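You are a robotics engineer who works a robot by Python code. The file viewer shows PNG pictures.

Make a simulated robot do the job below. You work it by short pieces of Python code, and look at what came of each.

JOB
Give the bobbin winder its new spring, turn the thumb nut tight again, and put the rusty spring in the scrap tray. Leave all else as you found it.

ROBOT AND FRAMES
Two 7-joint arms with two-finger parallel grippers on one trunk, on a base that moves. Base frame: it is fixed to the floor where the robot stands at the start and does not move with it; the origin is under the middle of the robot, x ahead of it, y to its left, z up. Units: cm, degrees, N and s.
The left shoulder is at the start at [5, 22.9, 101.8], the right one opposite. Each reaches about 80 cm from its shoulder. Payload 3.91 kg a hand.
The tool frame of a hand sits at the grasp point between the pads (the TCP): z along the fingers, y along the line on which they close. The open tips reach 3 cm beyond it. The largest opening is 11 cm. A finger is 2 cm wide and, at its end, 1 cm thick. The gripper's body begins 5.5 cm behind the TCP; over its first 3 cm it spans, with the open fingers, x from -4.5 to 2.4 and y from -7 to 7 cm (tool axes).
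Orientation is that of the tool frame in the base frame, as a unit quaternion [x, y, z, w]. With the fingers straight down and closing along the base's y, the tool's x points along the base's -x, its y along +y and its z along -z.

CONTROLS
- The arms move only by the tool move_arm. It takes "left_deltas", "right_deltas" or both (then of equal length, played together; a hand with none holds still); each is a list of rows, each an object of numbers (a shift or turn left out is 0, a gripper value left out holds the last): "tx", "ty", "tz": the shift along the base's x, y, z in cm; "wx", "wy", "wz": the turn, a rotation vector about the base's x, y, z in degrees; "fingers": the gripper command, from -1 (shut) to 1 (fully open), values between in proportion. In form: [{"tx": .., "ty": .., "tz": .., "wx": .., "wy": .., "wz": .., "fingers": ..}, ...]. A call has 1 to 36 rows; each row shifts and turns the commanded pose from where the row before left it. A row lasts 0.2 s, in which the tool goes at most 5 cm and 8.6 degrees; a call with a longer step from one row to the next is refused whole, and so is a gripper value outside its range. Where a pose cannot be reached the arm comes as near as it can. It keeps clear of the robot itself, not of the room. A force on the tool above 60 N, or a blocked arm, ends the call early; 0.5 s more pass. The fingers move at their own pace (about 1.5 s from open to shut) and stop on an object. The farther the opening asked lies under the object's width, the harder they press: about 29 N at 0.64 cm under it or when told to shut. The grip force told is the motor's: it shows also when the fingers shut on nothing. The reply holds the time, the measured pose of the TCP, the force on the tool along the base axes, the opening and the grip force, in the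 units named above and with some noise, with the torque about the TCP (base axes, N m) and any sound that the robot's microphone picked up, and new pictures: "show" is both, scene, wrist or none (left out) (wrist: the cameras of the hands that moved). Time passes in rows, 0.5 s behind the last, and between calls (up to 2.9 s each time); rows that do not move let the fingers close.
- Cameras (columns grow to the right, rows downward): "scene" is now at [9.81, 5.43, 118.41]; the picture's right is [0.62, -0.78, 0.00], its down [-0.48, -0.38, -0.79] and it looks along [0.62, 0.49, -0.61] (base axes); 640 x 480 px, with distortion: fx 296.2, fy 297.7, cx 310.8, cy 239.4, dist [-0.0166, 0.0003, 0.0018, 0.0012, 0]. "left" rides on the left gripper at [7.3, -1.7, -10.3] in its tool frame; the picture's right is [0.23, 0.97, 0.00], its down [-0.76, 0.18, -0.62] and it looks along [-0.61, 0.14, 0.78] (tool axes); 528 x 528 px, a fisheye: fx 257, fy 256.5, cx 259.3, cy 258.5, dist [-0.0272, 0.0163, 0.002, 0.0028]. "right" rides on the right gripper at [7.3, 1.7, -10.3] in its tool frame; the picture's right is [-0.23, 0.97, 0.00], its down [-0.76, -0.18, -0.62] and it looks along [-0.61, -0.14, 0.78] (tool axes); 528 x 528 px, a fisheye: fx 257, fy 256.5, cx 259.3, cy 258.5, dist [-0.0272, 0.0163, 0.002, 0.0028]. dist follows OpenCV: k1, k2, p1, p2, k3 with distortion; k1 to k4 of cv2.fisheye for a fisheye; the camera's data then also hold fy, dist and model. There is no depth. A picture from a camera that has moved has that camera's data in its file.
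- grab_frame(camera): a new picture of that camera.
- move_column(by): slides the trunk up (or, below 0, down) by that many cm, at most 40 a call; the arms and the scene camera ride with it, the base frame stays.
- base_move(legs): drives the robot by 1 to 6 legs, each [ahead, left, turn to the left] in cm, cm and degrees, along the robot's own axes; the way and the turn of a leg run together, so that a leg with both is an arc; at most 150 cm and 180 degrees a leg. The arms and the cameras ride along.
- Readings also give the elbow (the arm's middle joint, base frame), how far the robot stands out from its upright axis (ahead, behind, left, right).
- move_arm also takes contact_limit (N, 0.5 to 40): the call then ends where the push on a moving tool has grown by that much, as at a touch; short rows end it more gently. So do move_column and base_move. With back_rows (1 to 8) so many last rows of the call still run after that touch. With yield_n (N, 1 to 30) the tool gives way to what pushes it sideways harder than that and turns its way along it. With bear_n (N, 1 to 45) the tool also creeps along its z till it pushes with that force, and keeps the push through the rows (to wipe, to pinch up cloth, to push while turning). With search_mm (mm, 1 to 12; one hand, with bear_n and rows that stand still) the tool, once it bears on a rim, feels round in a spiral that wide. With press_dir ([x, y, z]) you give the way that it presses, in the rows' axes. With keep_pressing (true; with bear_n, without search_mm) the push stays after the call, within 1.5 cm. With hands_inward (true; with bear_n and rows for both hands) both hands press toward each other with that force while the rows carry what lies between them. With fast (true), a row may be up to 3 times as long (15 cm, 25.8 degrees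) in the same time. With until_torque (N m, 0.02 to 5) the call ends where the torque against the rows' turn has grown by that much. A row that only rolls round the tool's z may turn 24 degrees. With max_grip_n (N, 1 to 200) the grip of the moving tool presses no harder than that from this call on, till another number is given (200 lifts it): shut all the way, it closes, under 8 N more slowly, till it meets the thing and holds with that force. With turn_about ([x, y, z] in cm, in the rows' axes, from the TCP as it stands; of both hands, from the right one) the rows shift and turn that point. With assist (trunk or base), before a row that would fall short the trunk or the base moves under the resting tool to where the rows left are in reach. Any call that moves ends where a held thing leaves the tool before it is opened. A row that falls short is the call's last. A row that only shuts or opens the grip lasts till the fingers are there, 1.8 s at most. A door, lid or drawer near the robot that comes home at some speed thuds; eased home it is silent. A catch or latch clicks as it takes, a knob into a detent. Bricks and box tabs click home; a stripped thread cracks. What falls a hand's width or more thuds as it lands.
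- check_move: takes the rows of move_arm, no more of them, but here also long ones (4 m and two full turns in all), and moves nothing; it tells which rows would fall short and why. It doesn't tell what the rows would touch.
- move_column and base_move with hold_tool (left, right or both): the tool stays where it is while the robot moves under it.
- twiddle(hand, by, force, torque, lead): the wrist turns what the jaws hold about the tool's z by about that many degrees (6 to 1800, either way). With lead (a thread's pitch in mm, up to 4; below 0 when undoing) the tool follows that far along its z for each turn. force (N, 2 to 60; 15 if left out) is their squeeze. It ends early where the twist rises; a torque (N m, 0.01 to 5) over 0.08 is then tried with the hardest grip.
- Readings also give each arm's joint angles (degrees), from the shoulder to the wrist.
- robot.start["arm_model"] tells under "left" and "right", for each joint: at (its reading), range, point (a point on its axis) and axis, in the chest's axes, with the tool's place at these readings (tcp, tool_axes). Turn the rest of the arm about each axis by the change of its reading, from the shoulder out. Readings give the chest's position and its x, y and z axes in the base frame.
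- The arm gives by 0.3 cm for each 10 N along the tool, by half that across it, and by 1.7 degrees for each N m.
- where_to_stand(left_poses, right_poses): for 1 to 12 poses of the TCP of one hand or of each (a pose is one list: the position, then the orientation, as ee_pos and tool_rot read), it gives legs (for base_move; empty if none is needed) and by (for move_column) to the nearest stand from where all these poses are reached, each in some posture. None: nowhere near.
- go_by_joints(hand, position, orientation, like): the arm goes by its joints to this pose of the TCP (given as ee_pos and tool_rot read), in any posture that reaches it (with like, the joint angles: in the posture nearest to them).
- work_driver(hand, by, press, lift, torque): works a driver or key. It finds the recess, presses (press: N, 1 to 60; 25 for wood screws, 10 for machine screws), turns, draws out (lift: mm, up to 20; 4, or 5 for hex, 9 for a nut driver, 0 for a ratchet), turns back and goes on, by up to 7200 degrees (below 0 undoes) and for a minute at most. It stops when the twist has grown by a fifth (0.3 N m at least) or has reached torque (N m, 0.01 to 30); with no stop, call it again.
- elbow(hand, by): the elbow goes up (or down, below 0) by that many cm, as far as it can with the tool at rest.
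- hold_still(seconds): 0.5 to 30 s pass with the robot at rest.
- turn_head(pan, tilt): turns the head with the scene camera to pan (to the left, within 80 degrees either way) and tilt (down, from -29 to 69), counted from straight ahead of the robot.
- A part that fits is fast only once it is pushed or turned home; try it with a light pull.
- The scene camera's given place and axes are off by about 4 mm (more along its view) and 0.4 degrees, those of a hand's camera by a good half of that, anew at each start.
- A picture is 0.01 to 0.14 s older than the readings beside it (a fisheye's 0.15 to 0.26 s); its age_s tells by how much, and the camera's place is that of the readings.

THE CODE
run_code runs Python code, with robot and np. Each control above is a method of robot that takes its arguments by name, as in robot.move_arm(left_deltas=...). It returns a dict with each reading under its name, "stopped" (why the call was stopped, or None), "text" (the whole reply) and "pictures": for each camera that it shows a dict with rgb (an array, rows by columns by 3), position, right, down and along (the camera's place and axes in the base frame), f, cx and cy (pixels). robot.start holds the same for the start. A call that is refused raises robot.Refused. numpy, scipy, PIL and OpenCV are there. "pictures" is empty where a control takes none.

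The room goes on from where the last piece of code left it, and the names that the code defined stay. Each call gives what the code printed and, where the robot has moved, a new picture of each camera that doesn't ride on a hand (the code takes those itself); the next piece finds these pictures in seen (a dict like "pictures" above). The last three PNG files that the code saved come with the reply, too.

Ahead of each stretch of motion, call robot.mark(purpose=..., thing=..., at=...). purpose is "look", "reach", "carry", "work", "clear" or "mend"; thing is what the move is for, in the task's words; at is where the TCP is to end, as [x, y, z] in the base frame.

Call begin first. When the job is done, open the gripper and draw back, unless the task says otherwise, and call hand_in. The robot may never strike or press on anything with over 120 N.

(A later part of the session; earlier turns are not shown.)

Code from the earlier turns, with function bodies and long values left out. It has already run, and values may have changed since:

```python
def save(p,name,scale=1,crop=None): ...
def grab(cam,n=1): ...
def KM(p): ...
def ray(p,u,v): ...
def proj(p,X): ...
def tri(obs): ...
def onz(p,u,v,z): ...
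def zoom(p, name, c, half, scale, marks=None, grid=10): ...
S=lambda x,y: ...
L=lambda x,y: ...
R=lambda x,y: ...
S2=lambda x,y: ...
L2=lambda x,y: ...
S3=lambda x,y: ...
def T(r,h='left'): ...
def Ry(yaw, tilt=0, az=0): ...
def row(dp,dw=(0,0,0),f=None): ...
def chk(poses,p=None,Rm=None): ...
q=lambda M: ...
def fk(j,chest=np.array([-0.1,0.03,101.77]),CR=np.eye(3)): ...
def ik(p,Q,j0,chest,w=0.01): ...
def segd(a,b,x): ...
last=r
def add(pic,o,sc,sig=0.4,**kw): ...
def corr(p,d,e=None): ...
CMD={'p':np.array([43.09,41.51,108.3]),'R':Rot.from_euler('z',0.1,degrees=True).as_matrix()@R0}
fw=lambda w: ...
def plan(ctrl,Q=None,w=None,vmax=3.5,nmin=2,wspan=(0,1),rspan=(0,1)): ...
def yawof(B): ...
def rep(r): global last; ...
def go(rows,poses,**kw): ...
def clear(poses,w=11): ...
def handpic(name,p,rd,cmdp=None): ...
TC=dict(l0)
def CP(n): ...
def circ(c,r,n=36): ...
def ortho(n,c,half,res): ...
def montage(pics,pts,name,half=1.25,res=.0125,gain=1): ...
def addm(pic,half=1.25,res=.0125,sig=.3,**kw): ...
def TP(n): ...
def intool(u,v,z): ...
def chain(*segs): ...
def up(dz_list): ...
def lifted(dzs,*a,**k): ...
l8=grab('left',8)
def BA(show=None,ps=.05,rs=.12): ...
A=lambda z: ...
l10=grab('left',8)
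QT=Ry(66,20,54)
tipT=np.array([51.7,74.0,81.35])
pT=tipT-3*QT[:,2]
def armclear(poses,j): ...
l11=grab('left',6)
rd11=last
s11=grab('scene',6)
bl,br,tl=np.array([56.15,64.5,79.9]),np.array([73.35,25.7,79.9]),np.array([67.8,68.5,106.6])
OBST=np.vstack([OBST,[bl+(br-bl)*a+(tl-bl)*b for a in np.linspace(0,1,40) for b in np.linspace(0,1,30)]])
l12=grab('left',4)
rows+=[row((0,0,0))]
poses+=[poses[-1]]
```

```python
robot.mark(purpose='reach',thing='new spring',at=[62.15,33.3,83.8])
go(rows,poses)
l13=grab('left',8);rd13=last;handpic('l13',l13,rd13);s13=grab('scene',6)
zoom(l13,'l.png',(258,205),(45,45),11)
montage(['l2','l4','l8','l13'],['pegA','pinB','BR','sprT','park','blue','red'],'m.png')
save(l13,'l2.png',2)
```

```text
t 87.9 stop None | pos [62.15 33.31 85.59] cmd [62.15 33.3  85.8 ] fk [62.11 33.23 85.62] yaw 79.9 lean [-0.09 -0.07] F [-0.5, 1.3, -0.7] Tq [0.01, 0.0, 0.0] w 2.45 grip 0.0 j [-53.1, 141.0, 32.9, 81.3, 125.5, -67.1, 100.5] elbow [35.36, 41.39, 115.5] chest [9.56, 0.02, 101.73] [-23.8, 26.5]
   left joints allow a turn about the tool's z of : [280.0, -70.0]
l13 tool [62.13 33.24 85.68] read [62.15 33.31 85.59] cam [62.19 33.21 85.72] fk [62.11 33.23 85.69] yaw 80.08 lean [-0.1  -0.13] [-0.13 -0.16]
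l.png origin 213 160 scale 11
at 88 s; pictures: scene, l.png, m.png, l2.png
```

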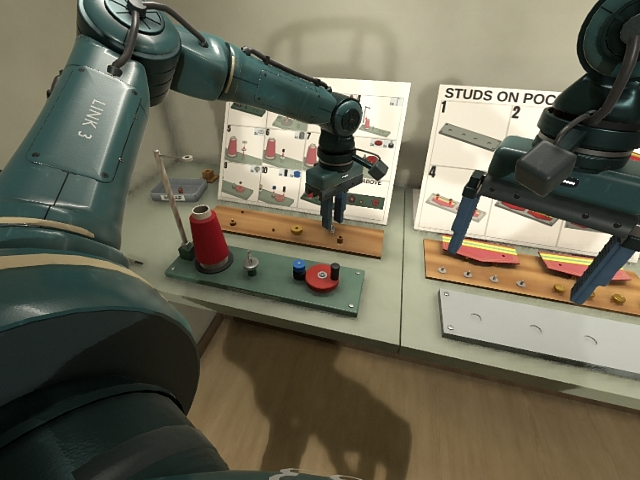

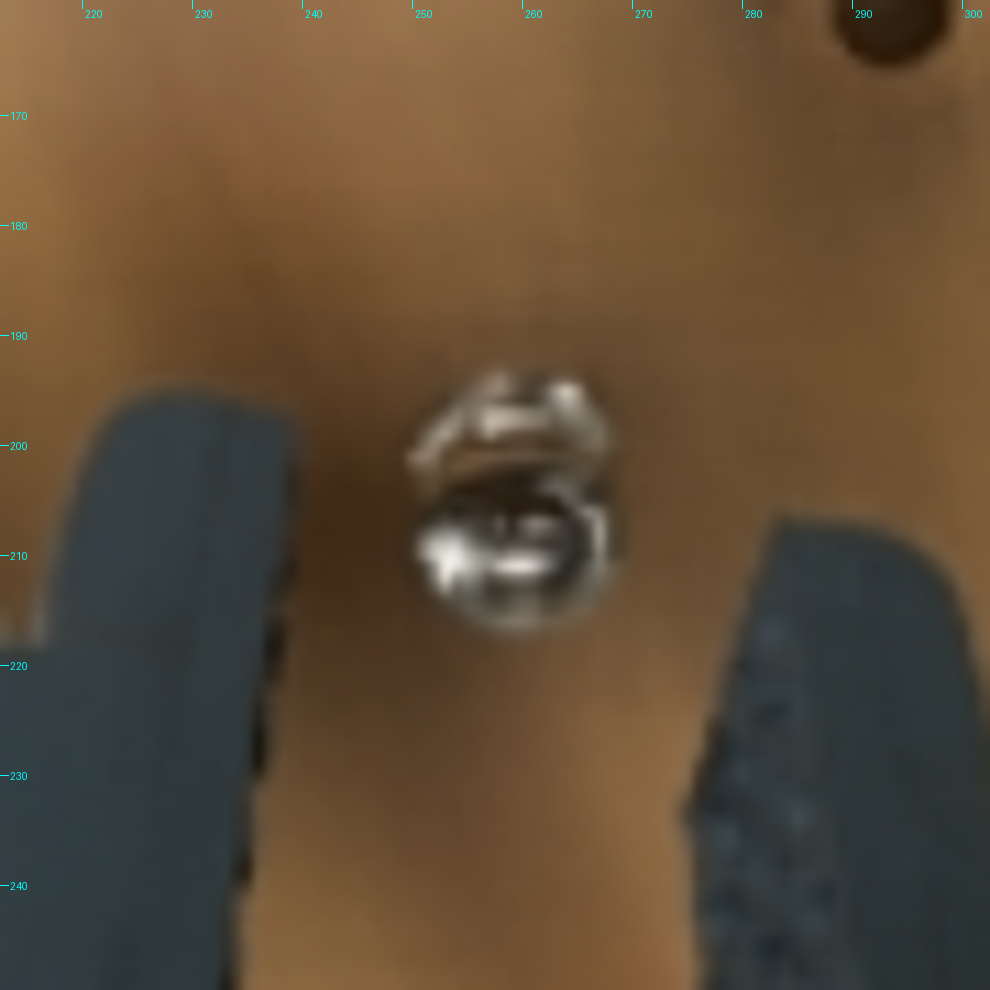

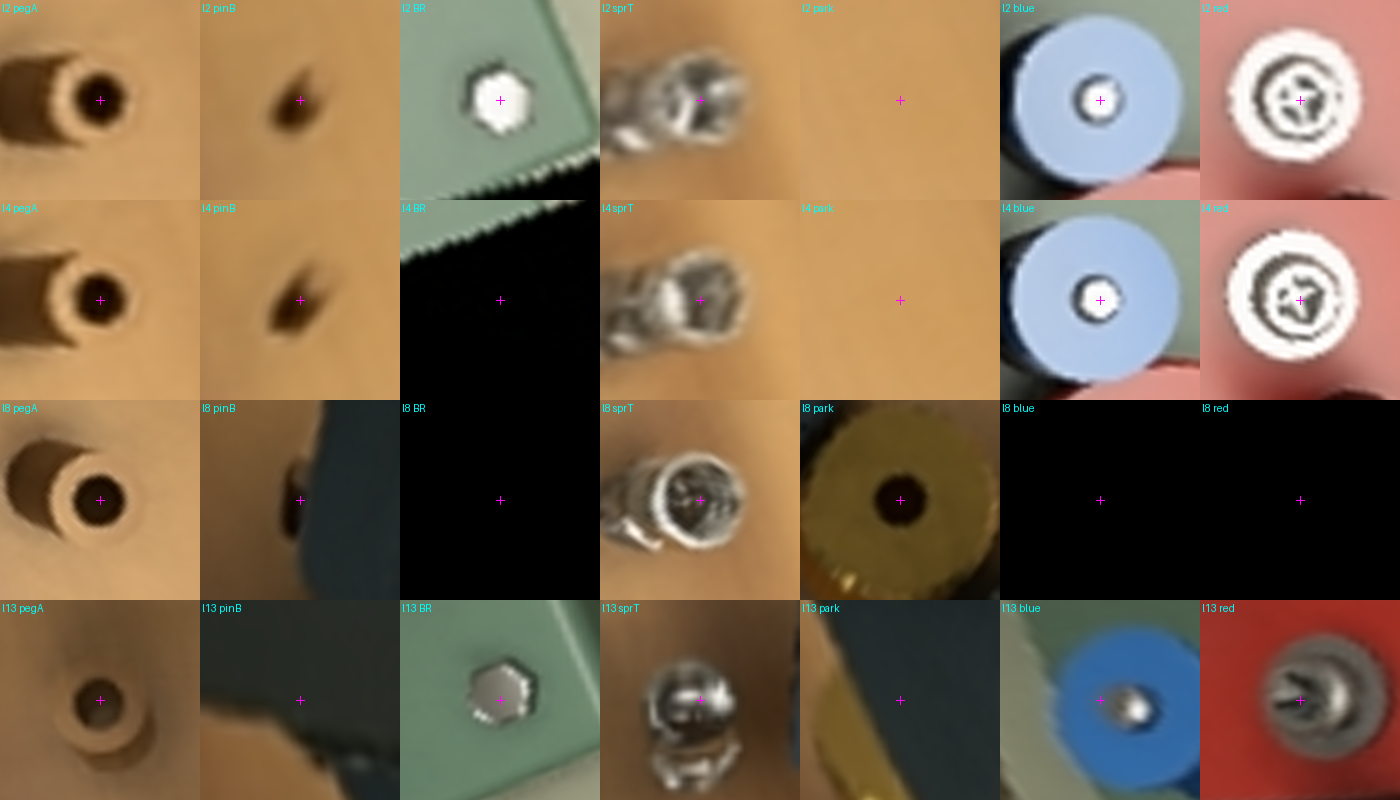

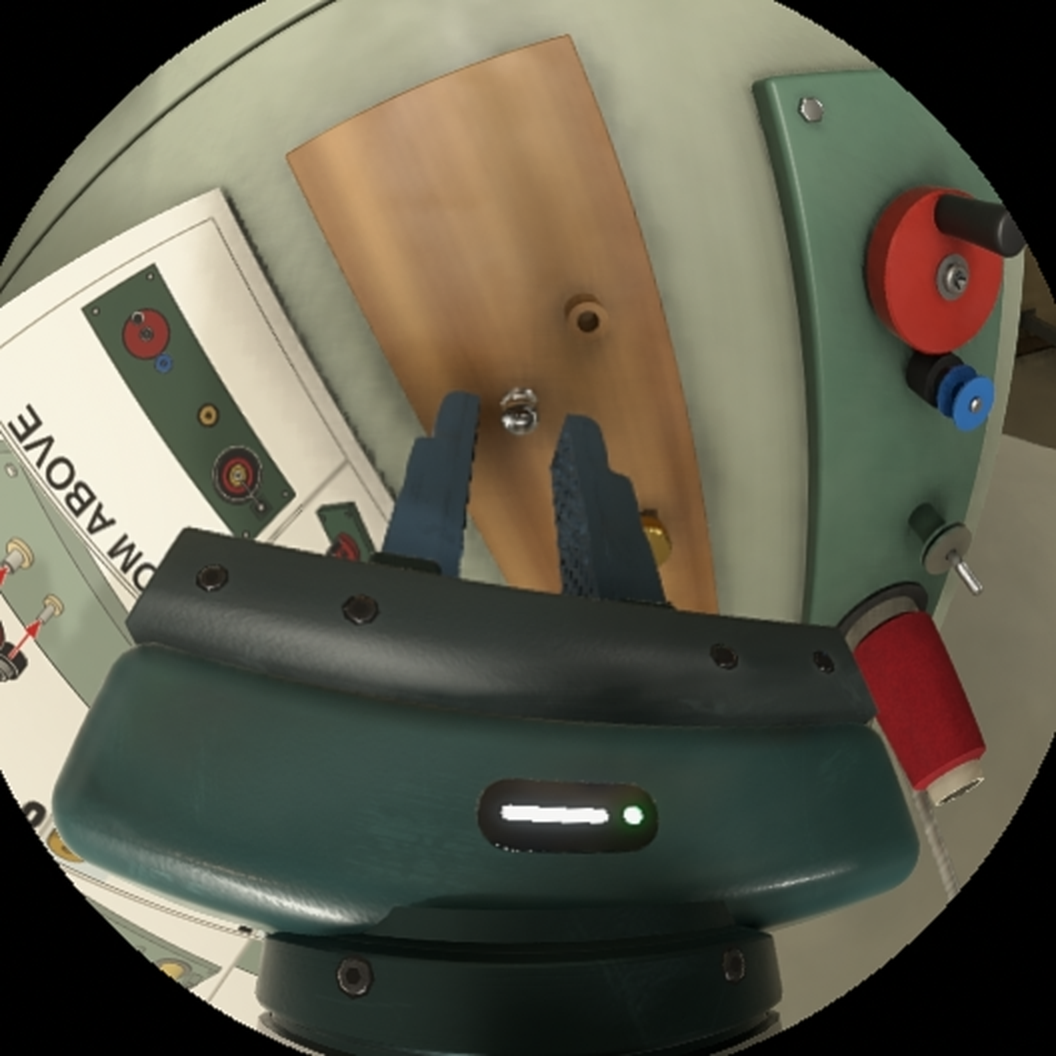

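```python
addm('l13',pegA=(99,704),BR=(499,693));addm('l13',sig=.5,blue=(1119,706),red=(1293,694))
addm('l2',sig=.5,sprT=(702,97));addm('l4',sig=.5,sprT=(703,296))
add('l13',(213,160),11,sig=.3,sprT=(518,549))
D,E,X=BA(['nut','park','sprT','pegA','pinB','blue'])
a,B=TP('l13');print('spring in tool',B.T@(X['sprT']-a),'base',X['sprT']-a,a)
N=X['nut'];SP=X['sprT']
m=np.vstack([circ(SP,.56,20),circ(SP-[0,0,1.2],.56,20)])
zoom(l13,'l.png',(259,205),(20,20),18,marks=proj(CP('l13'),m))
u,v=proj(CP('l8'),SP)[0];zoom(l8,'l2.png',(u+3,v-3),(20,20),18,marks=proj(CP('l8'),m))
m=np.vstack([circ(A(83.8),1.4),circ(A(84.0),.3,12),circ(A(86.45),.25,12),circ(A(81.15),.75,20)])
zoom(l13,'l3.png',(474,275),(26,28),16,marks=proj(CP('l13'),m))
```

```text
l0 rms 0.16 [-0.02  0.01 -0.02  0.06 -0.01  0.01] []
l1 rms 0.23 [-0.01 -0.01  0.02  0.08  0.03 -0.05] []
l13 rms 0.41 [ 0.06  0.01  0.08 -0.01  0.02  0.1 ] [('blue', [0.4, 0.8]), ('red', [-0.4, -0.8])]
l2 rms 0.16 [ 0.02 -0.03  0.24  0.02  0.02 -0.04] []
l3 rms 0.14 [ 0.04  0.06  0.12 -0.01 -0.05 -0.07] []
l4 rms 0.14 [-0.01 -0.03 -0.01 -0.    0.05 -0.1 ] []
l5 rms 0.24 [ 0.06  0.   -0.15  0.04 -0.03  0.08] []
l6 rms 0.15 [ 0.   -0.08  0.15 -0.03  0.02  0.69] []
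l8 rms 0.1 [-0.08  0.   -0.09  0.01  0.02 -0.03] []
l9 rms 0.09 [-0.05 -0.01  0.24 -0.   -0.06 -0.43] []
r0 rms 0.26 [ 0.03 -0.01 -0.04 -0.02  0.    0.  ] []
r1 rms 0.42 [-0.02  0.06  0.04  0.02 -0.    0.01] [('red', [0.7, 0.7])]
s0 rms 0.22 [ 0.   -0.   -0.01  0.    0.01 -0.02] []
s1 rms 0.22 [-0.01 -0.    0.   -0.02  0.    0.01] []
tip [ 1.04  0.49  0.55  0.84 -0.15 -0.04 -0.52  0.62  1.26  0.41 -1.47 -0.13
 -0.53 -0.08] [-0.04  0.  ]
{'s': array([ 0.05,  0.11, -0.13, -0.61,  0.22, -0.07]), 'l': array([ 0.02,  0.07,  0.03, -0.07,  0.13,  0.3 ]), 'r': array([ 0.2 , -0.  , -0.  , -0.02,  0.17, -0.07])}
nut [42.43 36.74 86.66] +- [0.03 0.04 0.08]
park [57.03 38.81 81.88] +- [0.06 0.07 0.14]
sprT [62.07 33.28 81.83] +- [0.04 0.04 0.09]
pegA [60.28 29.96 81.73] +- [0.04 0.03 0.09]
pinB [54.49 43.27 80.84] +- [0.03 0.05 0.09]
blue [46.85 29.53 84.56] +- [0.03 0.03 0.08]
spring in tool [-0.03  0.09  3.93] base [-0.09  0.04 -3.93] [62.17 33.24 85.76]
l.png origin 239 185 scale 18
l2.png origin 114 175 scale 18
l3.png origin 448 247 scale 16
at 88 s; pictures: l.png, l2.png, l3.png
```

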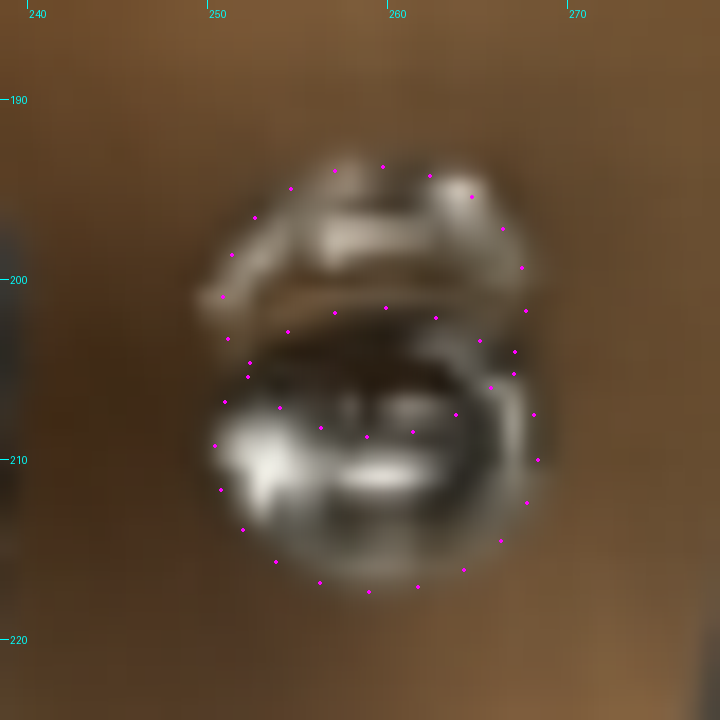

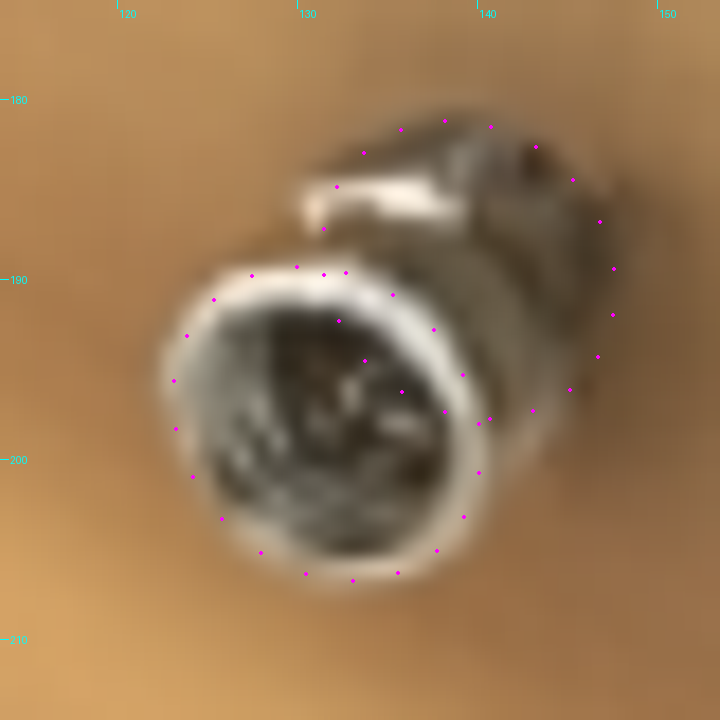

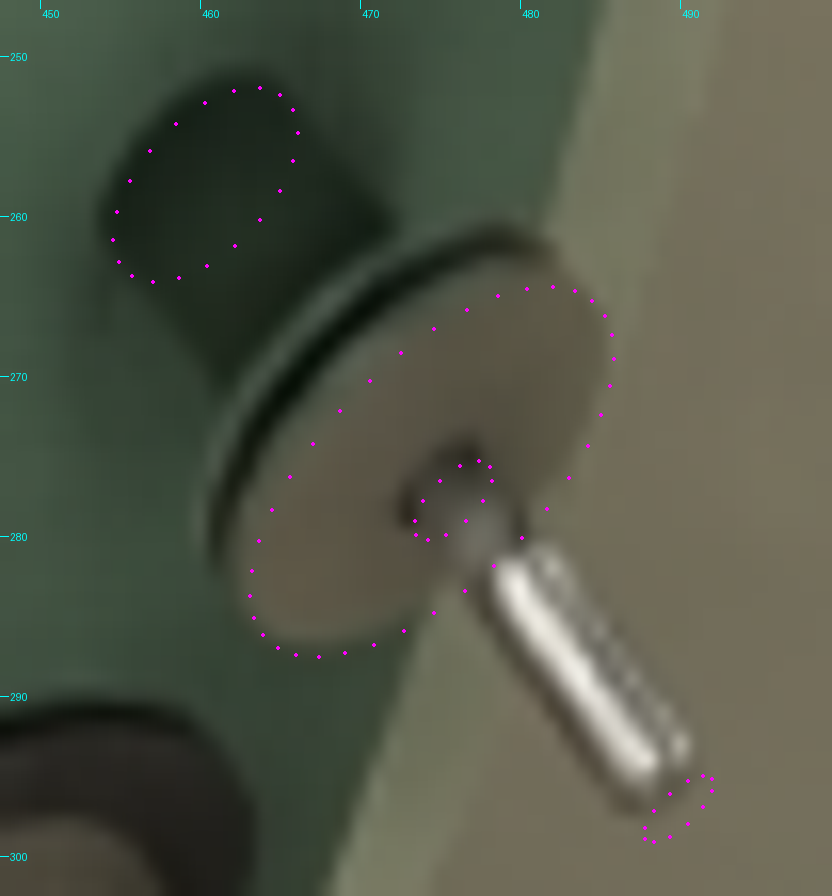

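```python
rows,poses=plan([CMD['p']+[-.08,.04,-1.8]],vmax=.8)
rows+=[row((0,0,0)),row((0,0,0),f=-1)];poses+=[poses[-1]]*2
go(rows,poses,max_grip_n=8)
l14=grab('left',8);rd14=last;handpic('l14',l14,rd14)
TCc=lambda:corr(TC,D['l'])
m=np.vstack([circ([0,0,2.1],.56,20),circ([0,0,3.3],.56,20)])
zoom(l14,'l.png',(259,218),(25,25),18,marks=proj(TCc(),m))
q10=dict(l10);q10['rgb']=np.clip(l10['rgb']*2.,0,255).astype(np.uint8)
zoom(q10,'l2.png',(259,218),(25,25),18,marks=proj(TCc(),m))
montage(['l10','l14'],['pegA','pinB','BR','sprT','park','blue','red'],'m.png')
```

```text
t 90.1 stop None | pos [62.12 33.32 83.85] cmd [62.07 33.34 84.  ] fk [62.14 33.32 83.89] yaw 79.9 lean [-0.09 -0.07] F [-0.3, -0.8, 0.1] Tq [0.03, 0.0, 0.01] w 1.16 grip 9.1 j [-55.0, 141.0, 32.6, 81.4, 124.8, -65.0, 100.7] elbow [35.61, 41.71, 114.77] chest [9.56, 0.02, 101.73] [-23.8, 26.5]
   left_mean force : [-0.11, 0.23, 0.01]
   right_mean force : [-0.05, 0.22, 0.15]
   left joints allow a turn about the tool's z of : [270.0, -70.0]
l14 tool [62.14 33.3  83.94] read [62.12 33.32 83.85] cam [62.16 33.23 83.95] fk [62.14 33.32 83.96] yaw 80.03 lean [-0.07 -0.12] [-0.09 -0.12]
l.png origin 234 193 scale 18
l2.png origin 234 193 scale 18
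at 90 s; pictures: scene, l.png, l2.png, m.png
```

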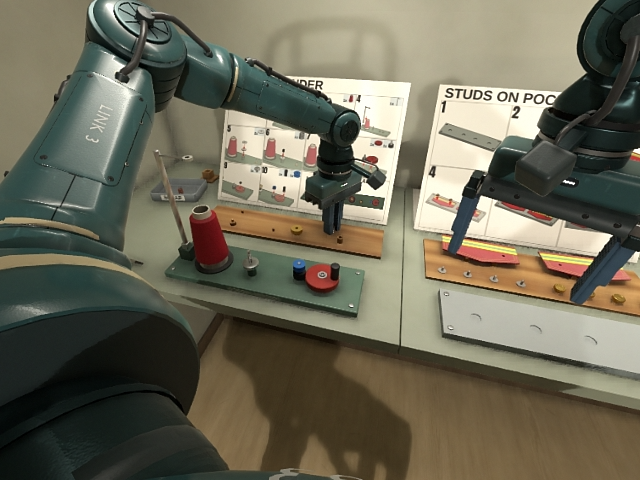

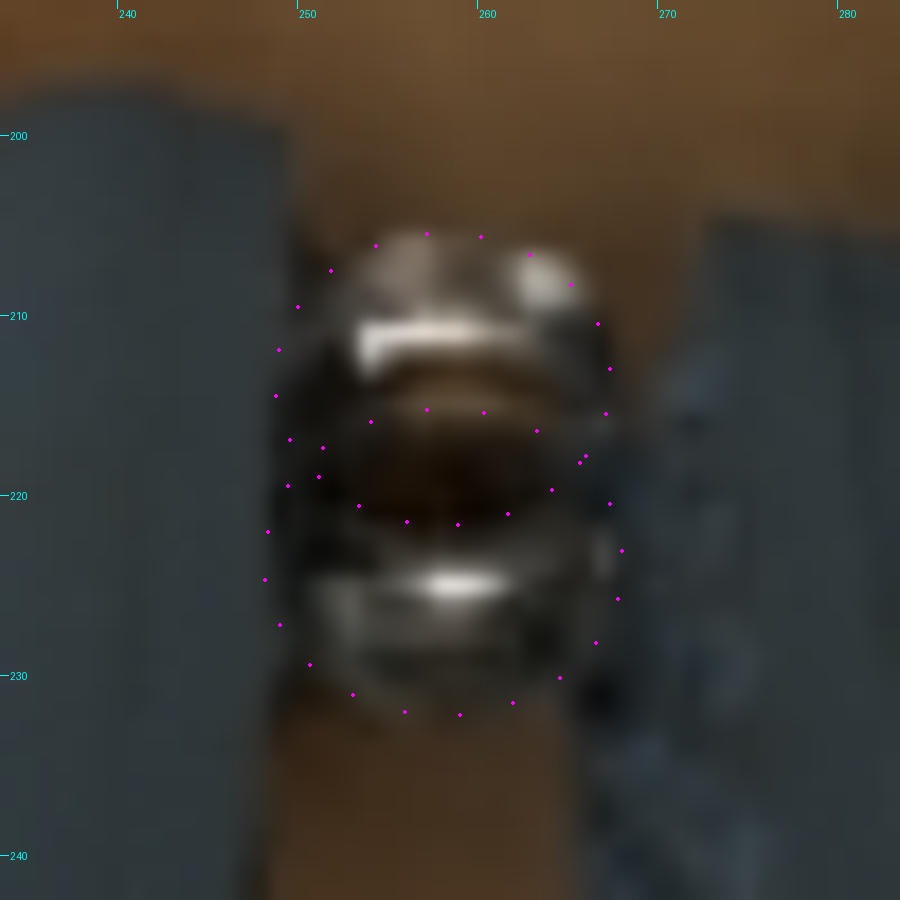

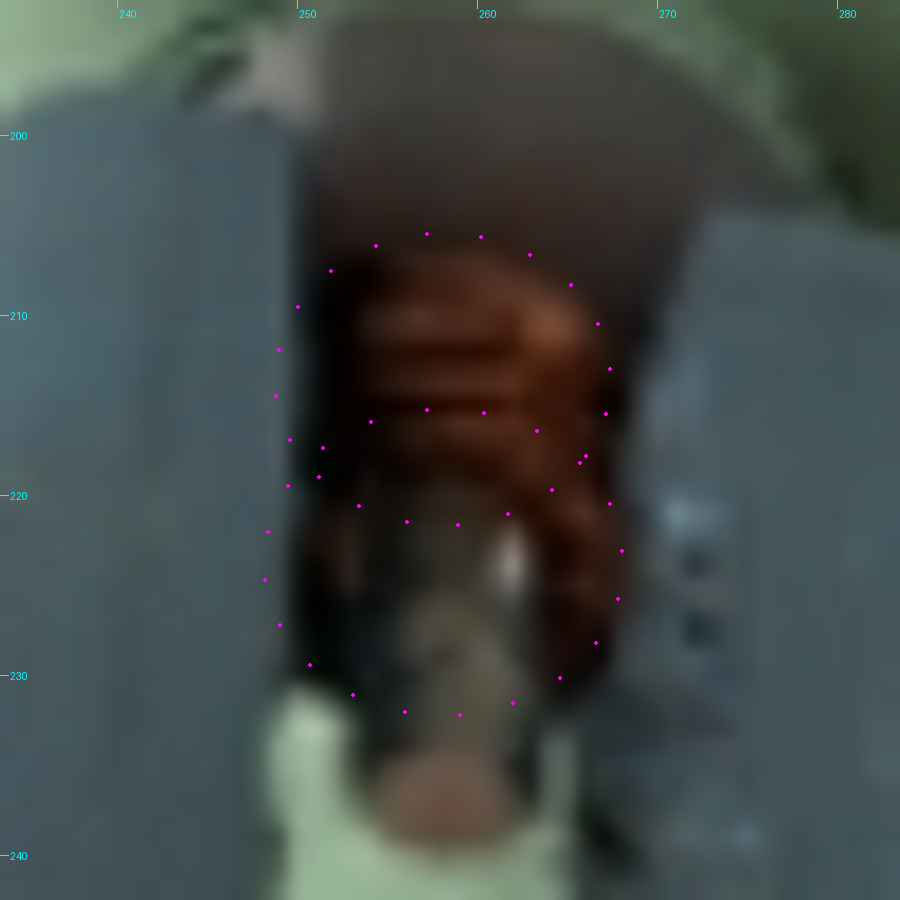

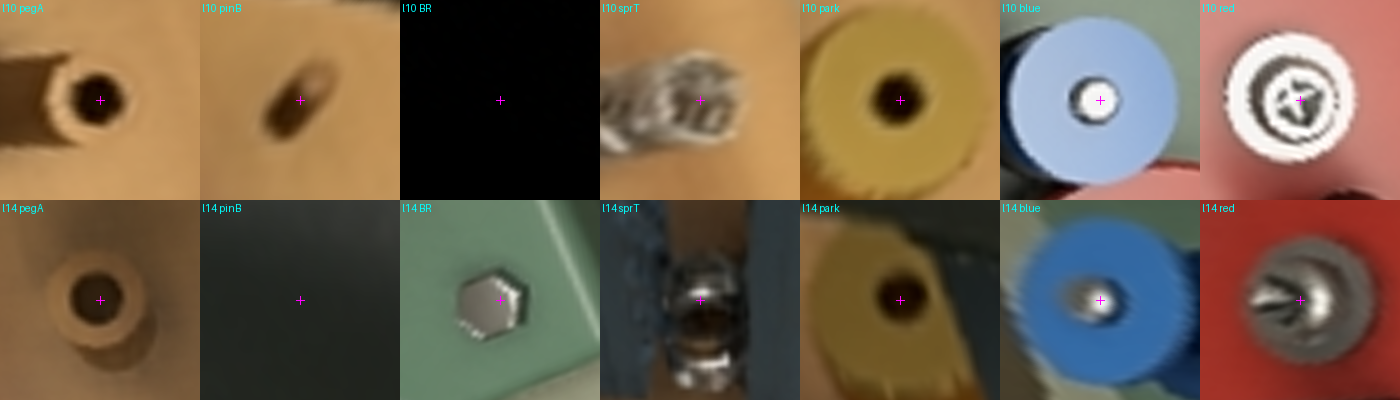

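```python
rows,poses=lifted([.5,1.0],[[61.8,33.4,94],[42.43,36.7,96],[42.43,36.72,90.45]],Ry(80),vmax=3.2)
rows+=[row((0,0,0))]*2;poses+=[poses[-1]]*2
c=robot.check_move(left_deltas=rows)['text'];print(len(rows),clear(poses,2),c)
if c.startswith('every') and clear(poses,2).min()>1.5:
    robot.mark(purpose='carry',thing='new spring',at=[42.43,36.72,87.4])
    go(rows,poses)
    l15=grab('left',8);rd15=last;handpic('l15',l15,rd15);s15=grab('scene',6)
    POST=lambda:np.vstack([circ(A(83.83),1.4),circ(A(84.03),.4,12),circ(A(86.45),.27,12),circ(A(81.17),.75,20)])
    zoom(l15,'l.png',(259,202),(36,36),14,marks=np.vstack([proj(TCc(),m),proj(CP('l15'),POST())]))
    montage(['l9','l15'],['pegA','pinB','crank','park','blue','red'],'m.png')
    zoom(s15,'s.png',(248,255),(25,25),16)
```

```text
14 [ 4.   4.4  5.   6.8  9.4 11.3  8.5  5.7  3.5  3.1  3.1  3.1  3.1  3.1] every row is in reach
t 93.0 stop None | pos [42.5  36.66 90.43] cmd [42.43 36.72 90.45] fk [42.48 36.72 90.37] yaw 79.9 lean [-0.09 -0.07] F [0.8, 0.2, -0.5] Tq [0.01, 0.03, -0.01] w 1.16 grip 9.8 j [-2.2, 108.2, 8.1, 124.0, 108.4, -84.5, 114.8] elbow [16.97, 52.41, 111.45] chest [9.56, 0.02, 101.73] [-23.8, 26.5]
   left_mean force : [0.33, -0.04, -0.08]
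   right_mean force : [-0.29, -0.27, -0.07]
   left joints allow a turn about the tool's z of : [290.0, -60.0]
l15 tool [42.5  36.7  90.41] read [42.5  36.66 90.43] cam [42.58 36.67 90.27] fk [42.48 36.72 90.44] yaw 80.05 lean [-0.08 -0.09] [-0.02 -0.12]
l.png origin 223 166 scale 14
s.png origin 223 230 scale 16
at 93 s; pictures: scene, l.png, m.png, s.png
```

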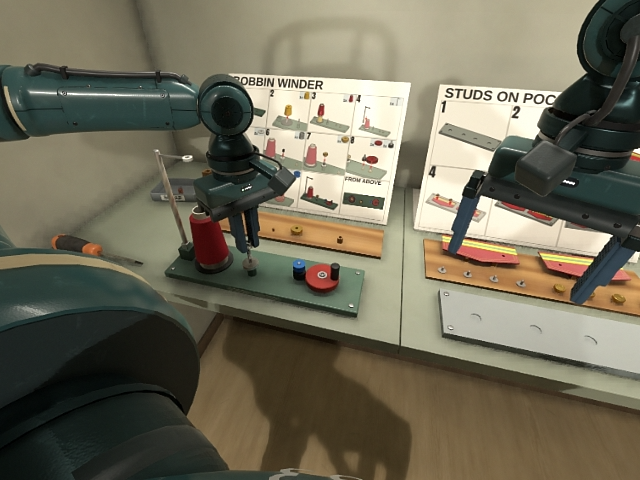

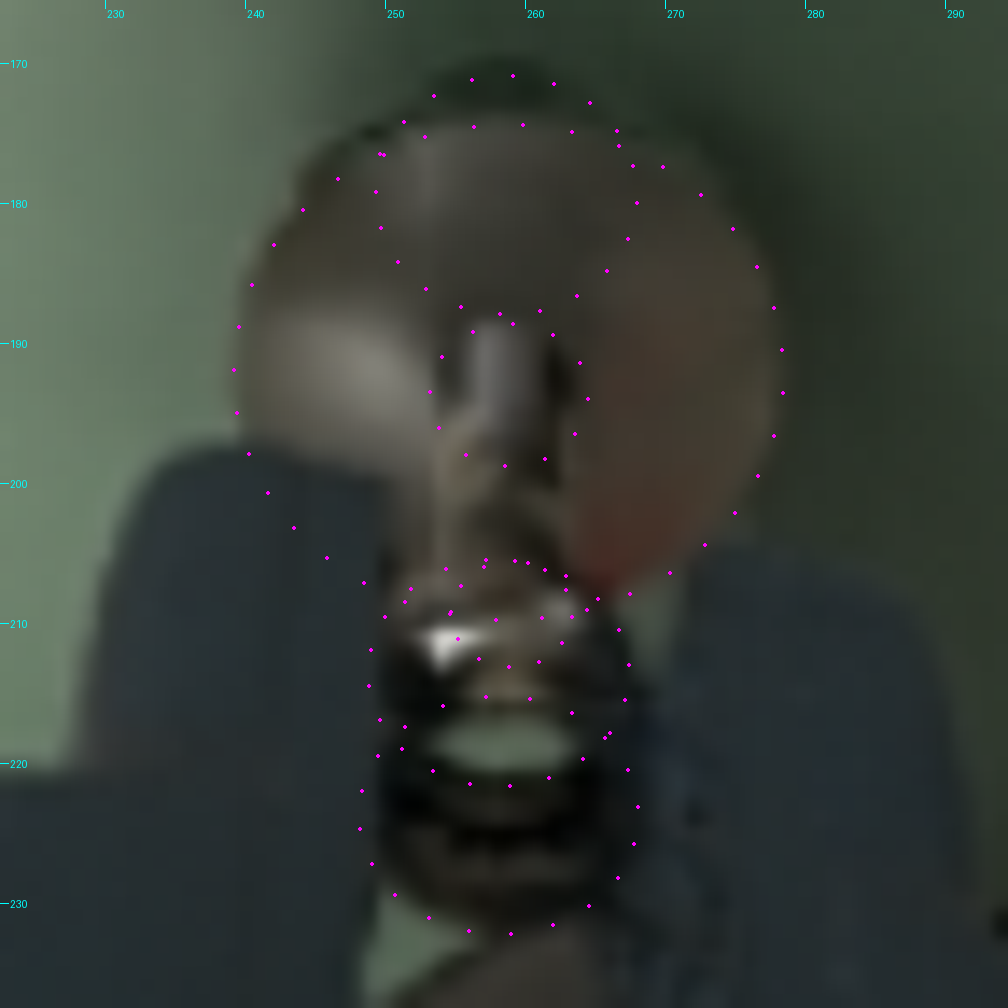

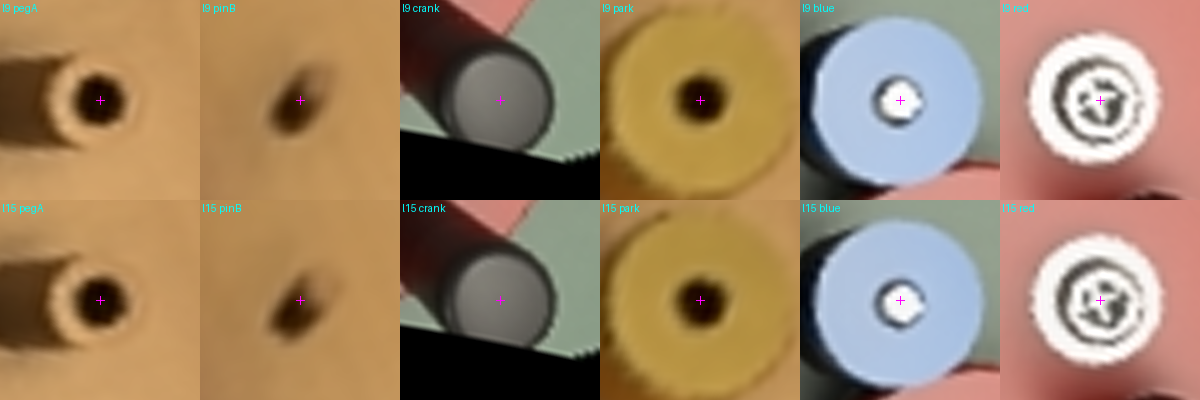

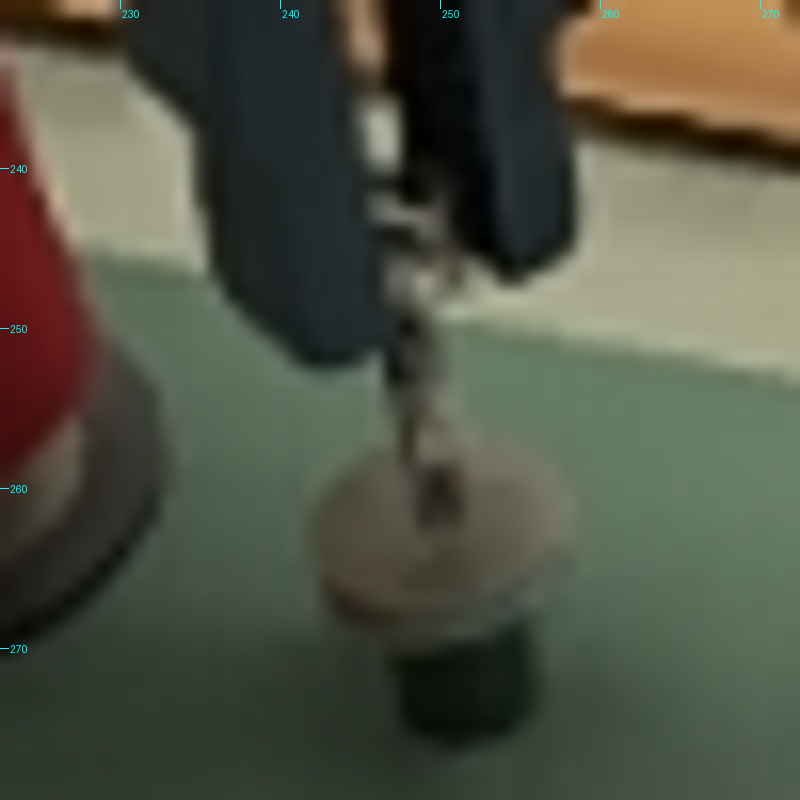

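```python
rows,poses=up([-.3,-.25]+[-.14]*3+[-.27]*5+[-.18]*2+[-.1]*7)
r=go(rows,poses,contact_limit=2.5)
l16=grab('left',8);rd16=last;handpic('l16',l16,rd16);s16=grab('scene',6)
def br(p,g): q=dict(p);q['rgb']=np.clip(p['rgb']*float(g),0,255).astype(np.uint8);return q
zoom(br(l16,1.6),'l.png',(259,212),(36,36),14,marks=np.vstack([proj(TCc(),m),proj(CP('l16'),POST())]))
zoom(s16,'s.png',(248,255),(25,25),16)
```

```text
t 97.3 stop stopped in row 19 (left hand): the force on the tool changed by as much as was asked; the commanded pose now lies on the row's line, as far along as the tool got | pos [42.5  36.78 87.38] cmd [42.43 36.72 87.07] fk [42.44 36.75 87.28] yaw 79.9 lean [-0.09 -0.07] F [-0.6, -0.5, 0.1] Tq [-0.03, -0.01, -0.01] w 1.16 grip 9.2 j [-5.2, 106.7, 5.8, 125.3, 104.0, -80.9, 115.8] elbow [17.14, 52.48, 110.58] chest [9.56, 0.02, 101.73] [-23.8, 26.5]
   left joints allow a turn about the tool's z of : [290.0, -80.0]
   stopped in row 19 (left hand) : the force on the tool changed by as much as was asked; the commanded pose now lies on the row's line, as far along as the tool got
l16 tool [42.46 36.74 87.35] read [42.5  36.78 87.38] cam [42.48 36.67 87.3 ] fk [42.44 36.75 87.35] yaw 80.08 lean [-0.08 -0.09] [-0.15 -0.  ]
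l.png origin 223 176 scale 14
s.png origin 223 230 scale 16
at 97 s; pictures: scene, l.png, s.png
```

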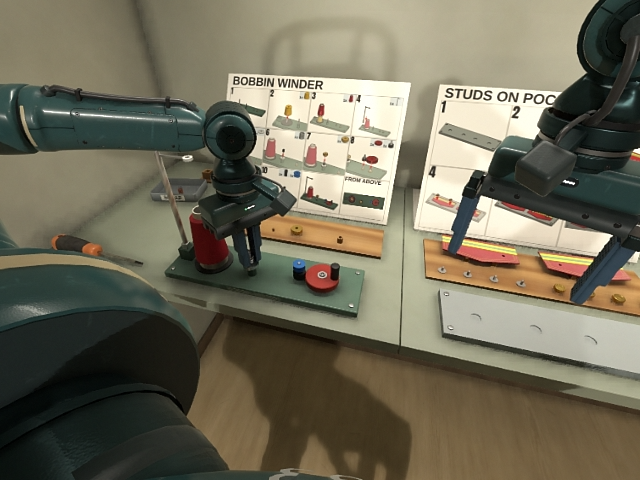

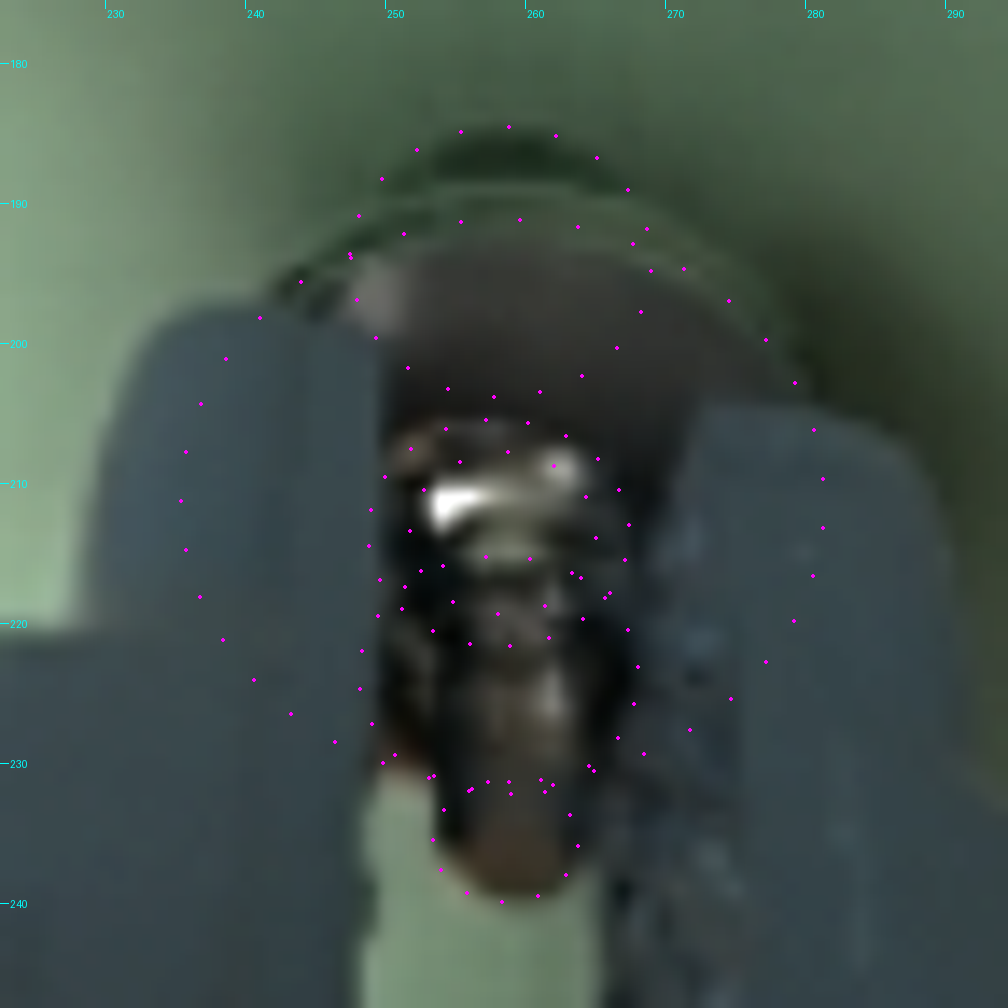

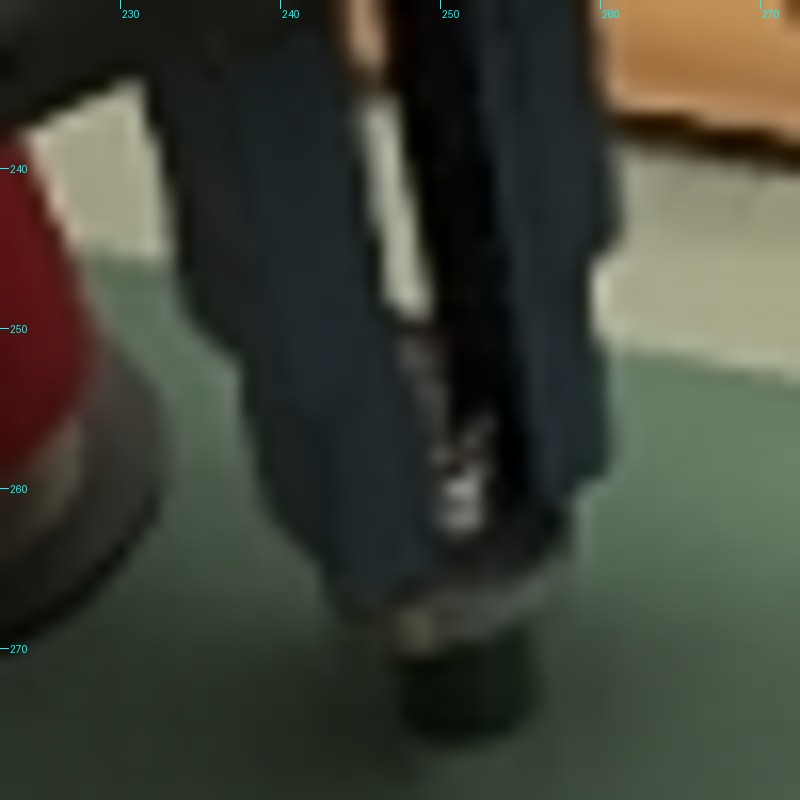

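```python
CMD['p']=np.array([42.43,36.72,87.36])
robot.mark(purpose='clear',thing='new spring',at=[42.43,36.72,87.4])
go([row((0,0,0),f=fw(3.7))],[(CMD['p'],CMD['R'])])
l17=grab('left',8);rd17=last
zoom(br(l17,1.3),'l2.png',(259,212),(36,36),12)
rows,poses=lifted([.6,1.1,1.5],[[42.6,36.7,94],[57.03,38.81,97],[57.03,38.81,91],[57.03,38.81,83.92]],Ry(80),vmax=3.2)
rows+=[row((0,0,0))];poses+=[poses[-1]]
c=robot.check_move(left_deltas=rows)['text'];print(len(rows),clear(poses,3.7),c,[p[0] for p in poses[-5:]])
if c.startswith('every') and clear(poses,3.7).min()>1.5:
    robot.mark(purpose='reach',thing='thumb nut',at=[57.03,38.81,83.9])
    go(rows,poses)
    l18=grab('left',8);rd18=last;handpic('l18',l18,rd18);s18=grab('scene',6)
    mn=np.vstack([circ([0,0,1.96],1.25,30),circ([0,0,1.96],.33,12)])
    zoom(l18,'l.png',(259,218),(40,36),12,marks=proj(TCc(),mn))
    zoom(s18,'s.png',(248,255),(25,25),16)
```

```text
t 98.1 stop None | pos [42.5  36.78 87.38] cmd [42.43 36.72 87.36] fk [42.44 36.75 87.28] yaw 79.9 lean [-0.09 -0.07] F [-0.2, 0.5, 0.1] Tq [0.01, -0.02, -0.01] w 3.63 grip 0.1 j [-5.2, 106.7, 5.8, 125.3, 104.0, -80.9, 115.8] elbow [17.14, 52.48, 110.58] chest [9.56, 0.02, 101.73] [-23.8, 26.5]
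   left_mean force : [0.01, -0.14, -0.04]
   right_mean force : [0.28, -0.05, 0.25]
   left joints allow a turn about the tool's z of : [290.0, -80.0]
l2.png origin 223 176 scale 12
14 [2.  2.7 3.1 2.9 2.3 2.7 5.  7.7 9.8 8.5 6.9 6.2 5.9 5.9] every row is in reach [array([56.62, 38.75, 89.17]), array([56.99, 38.8 , 86.34]), array([57.03, 38.81, 84.58]), array([57.03, 38.81, 83.92]), array([57.03, 38.81, 83.92])]
t 101.0 stop None | pos [57.07 38.82 83.92] cmd [57.03 38.81 83.92] fk [57.11 38.85 83.87] yaw 79.9 lean [-0.25 -0.06] F [-0.1, 0.7, -0.2] Tq [0.03, 0.02, -0.01] w 3.63 grip 0.0 j [-45.9, 130.0, 25.6, 91.1, 119.1, -64.9, 98.9] elbow [30.55, 46.21, 115.2] chest [9.56, 0.02, 101.73] [-23.8, 26.5]
   left joints allow a turn about the tool's z of : [270.0, -80.0]
l18 tool [57.11 38.84 83.92] read [57.07 38.82 83.92] cam [57.16 38.83 83.85] fk [57.11 38.85 83.94] yaw 80.02 lean [-0.16 -0.  ] [-0.1  -0.01]
l.png origin 219 182 scale 12
s.png origin 223 230 scale 16
at 101 s; pictures: scene, l2.png, l.png, s.png
```

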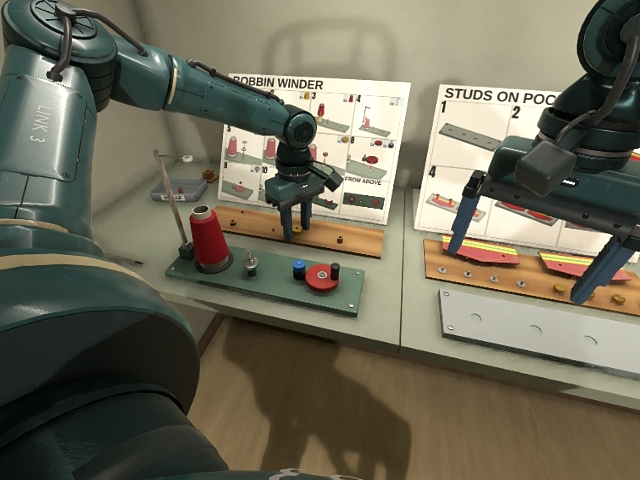

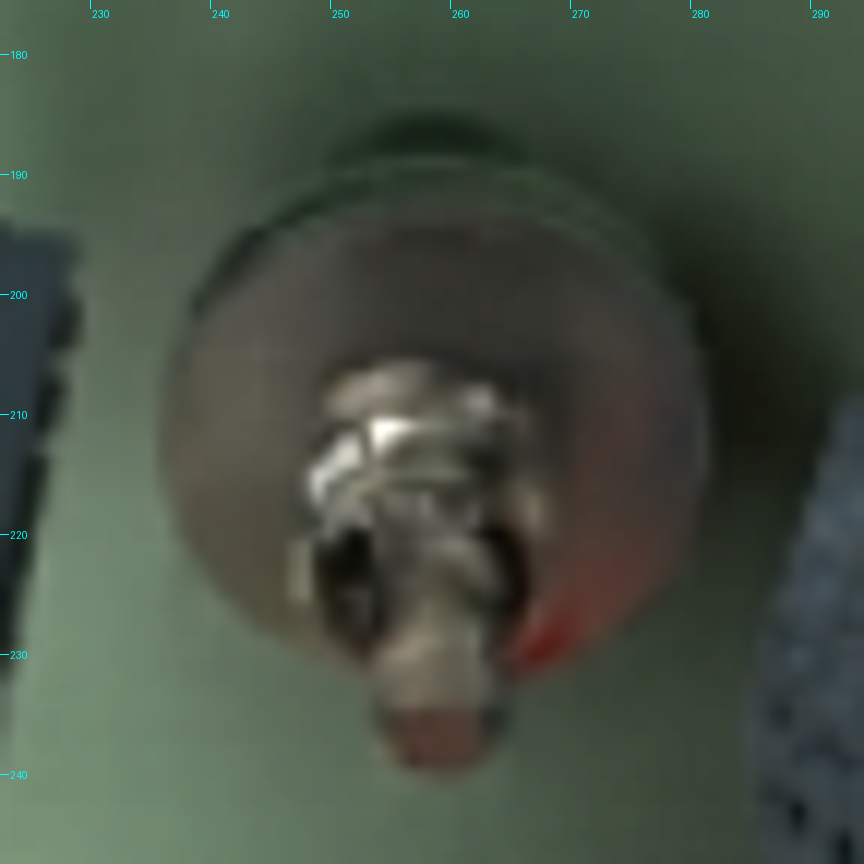

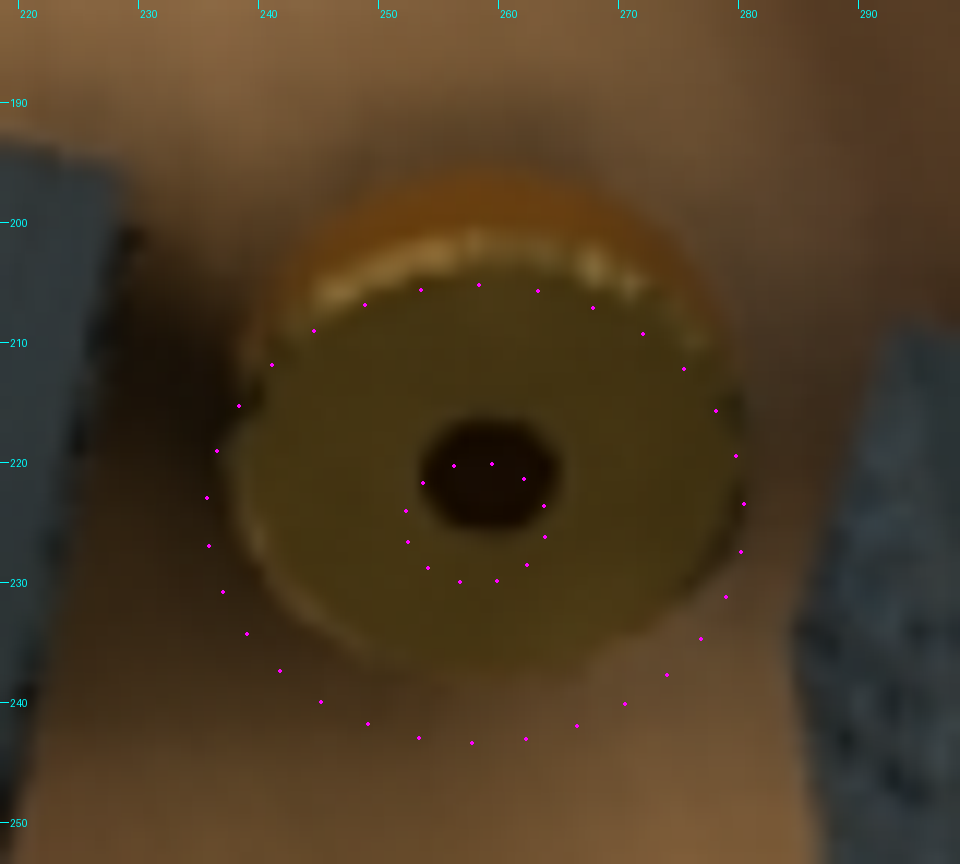

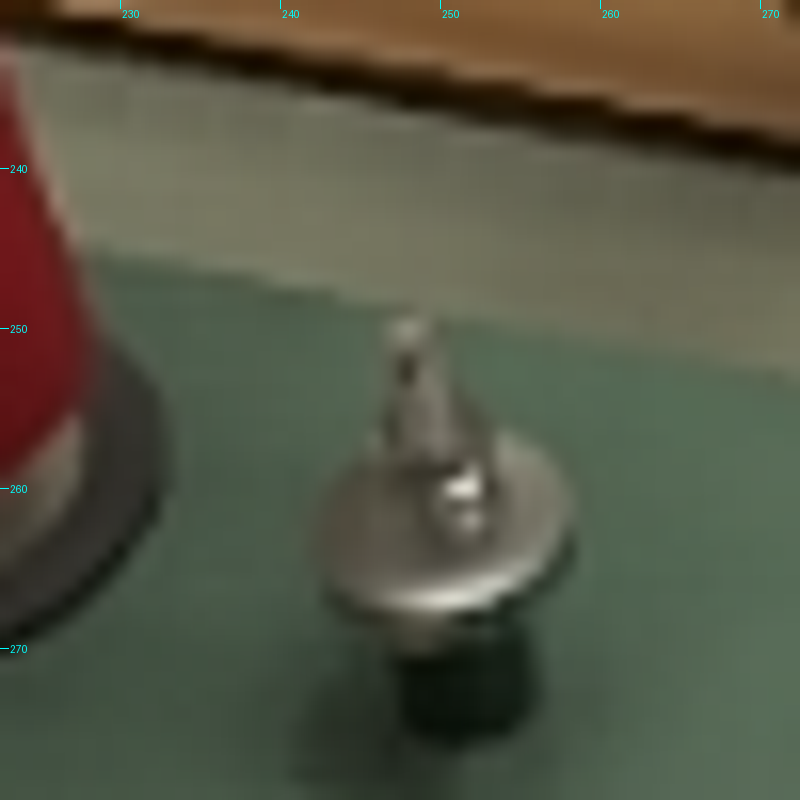

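```python
montage(['l14','l15','l18'],['pegA','pinB','BR','park','blue','red','crank'],'m.png')
```

```text
at 101 s; pictures: m.png
```

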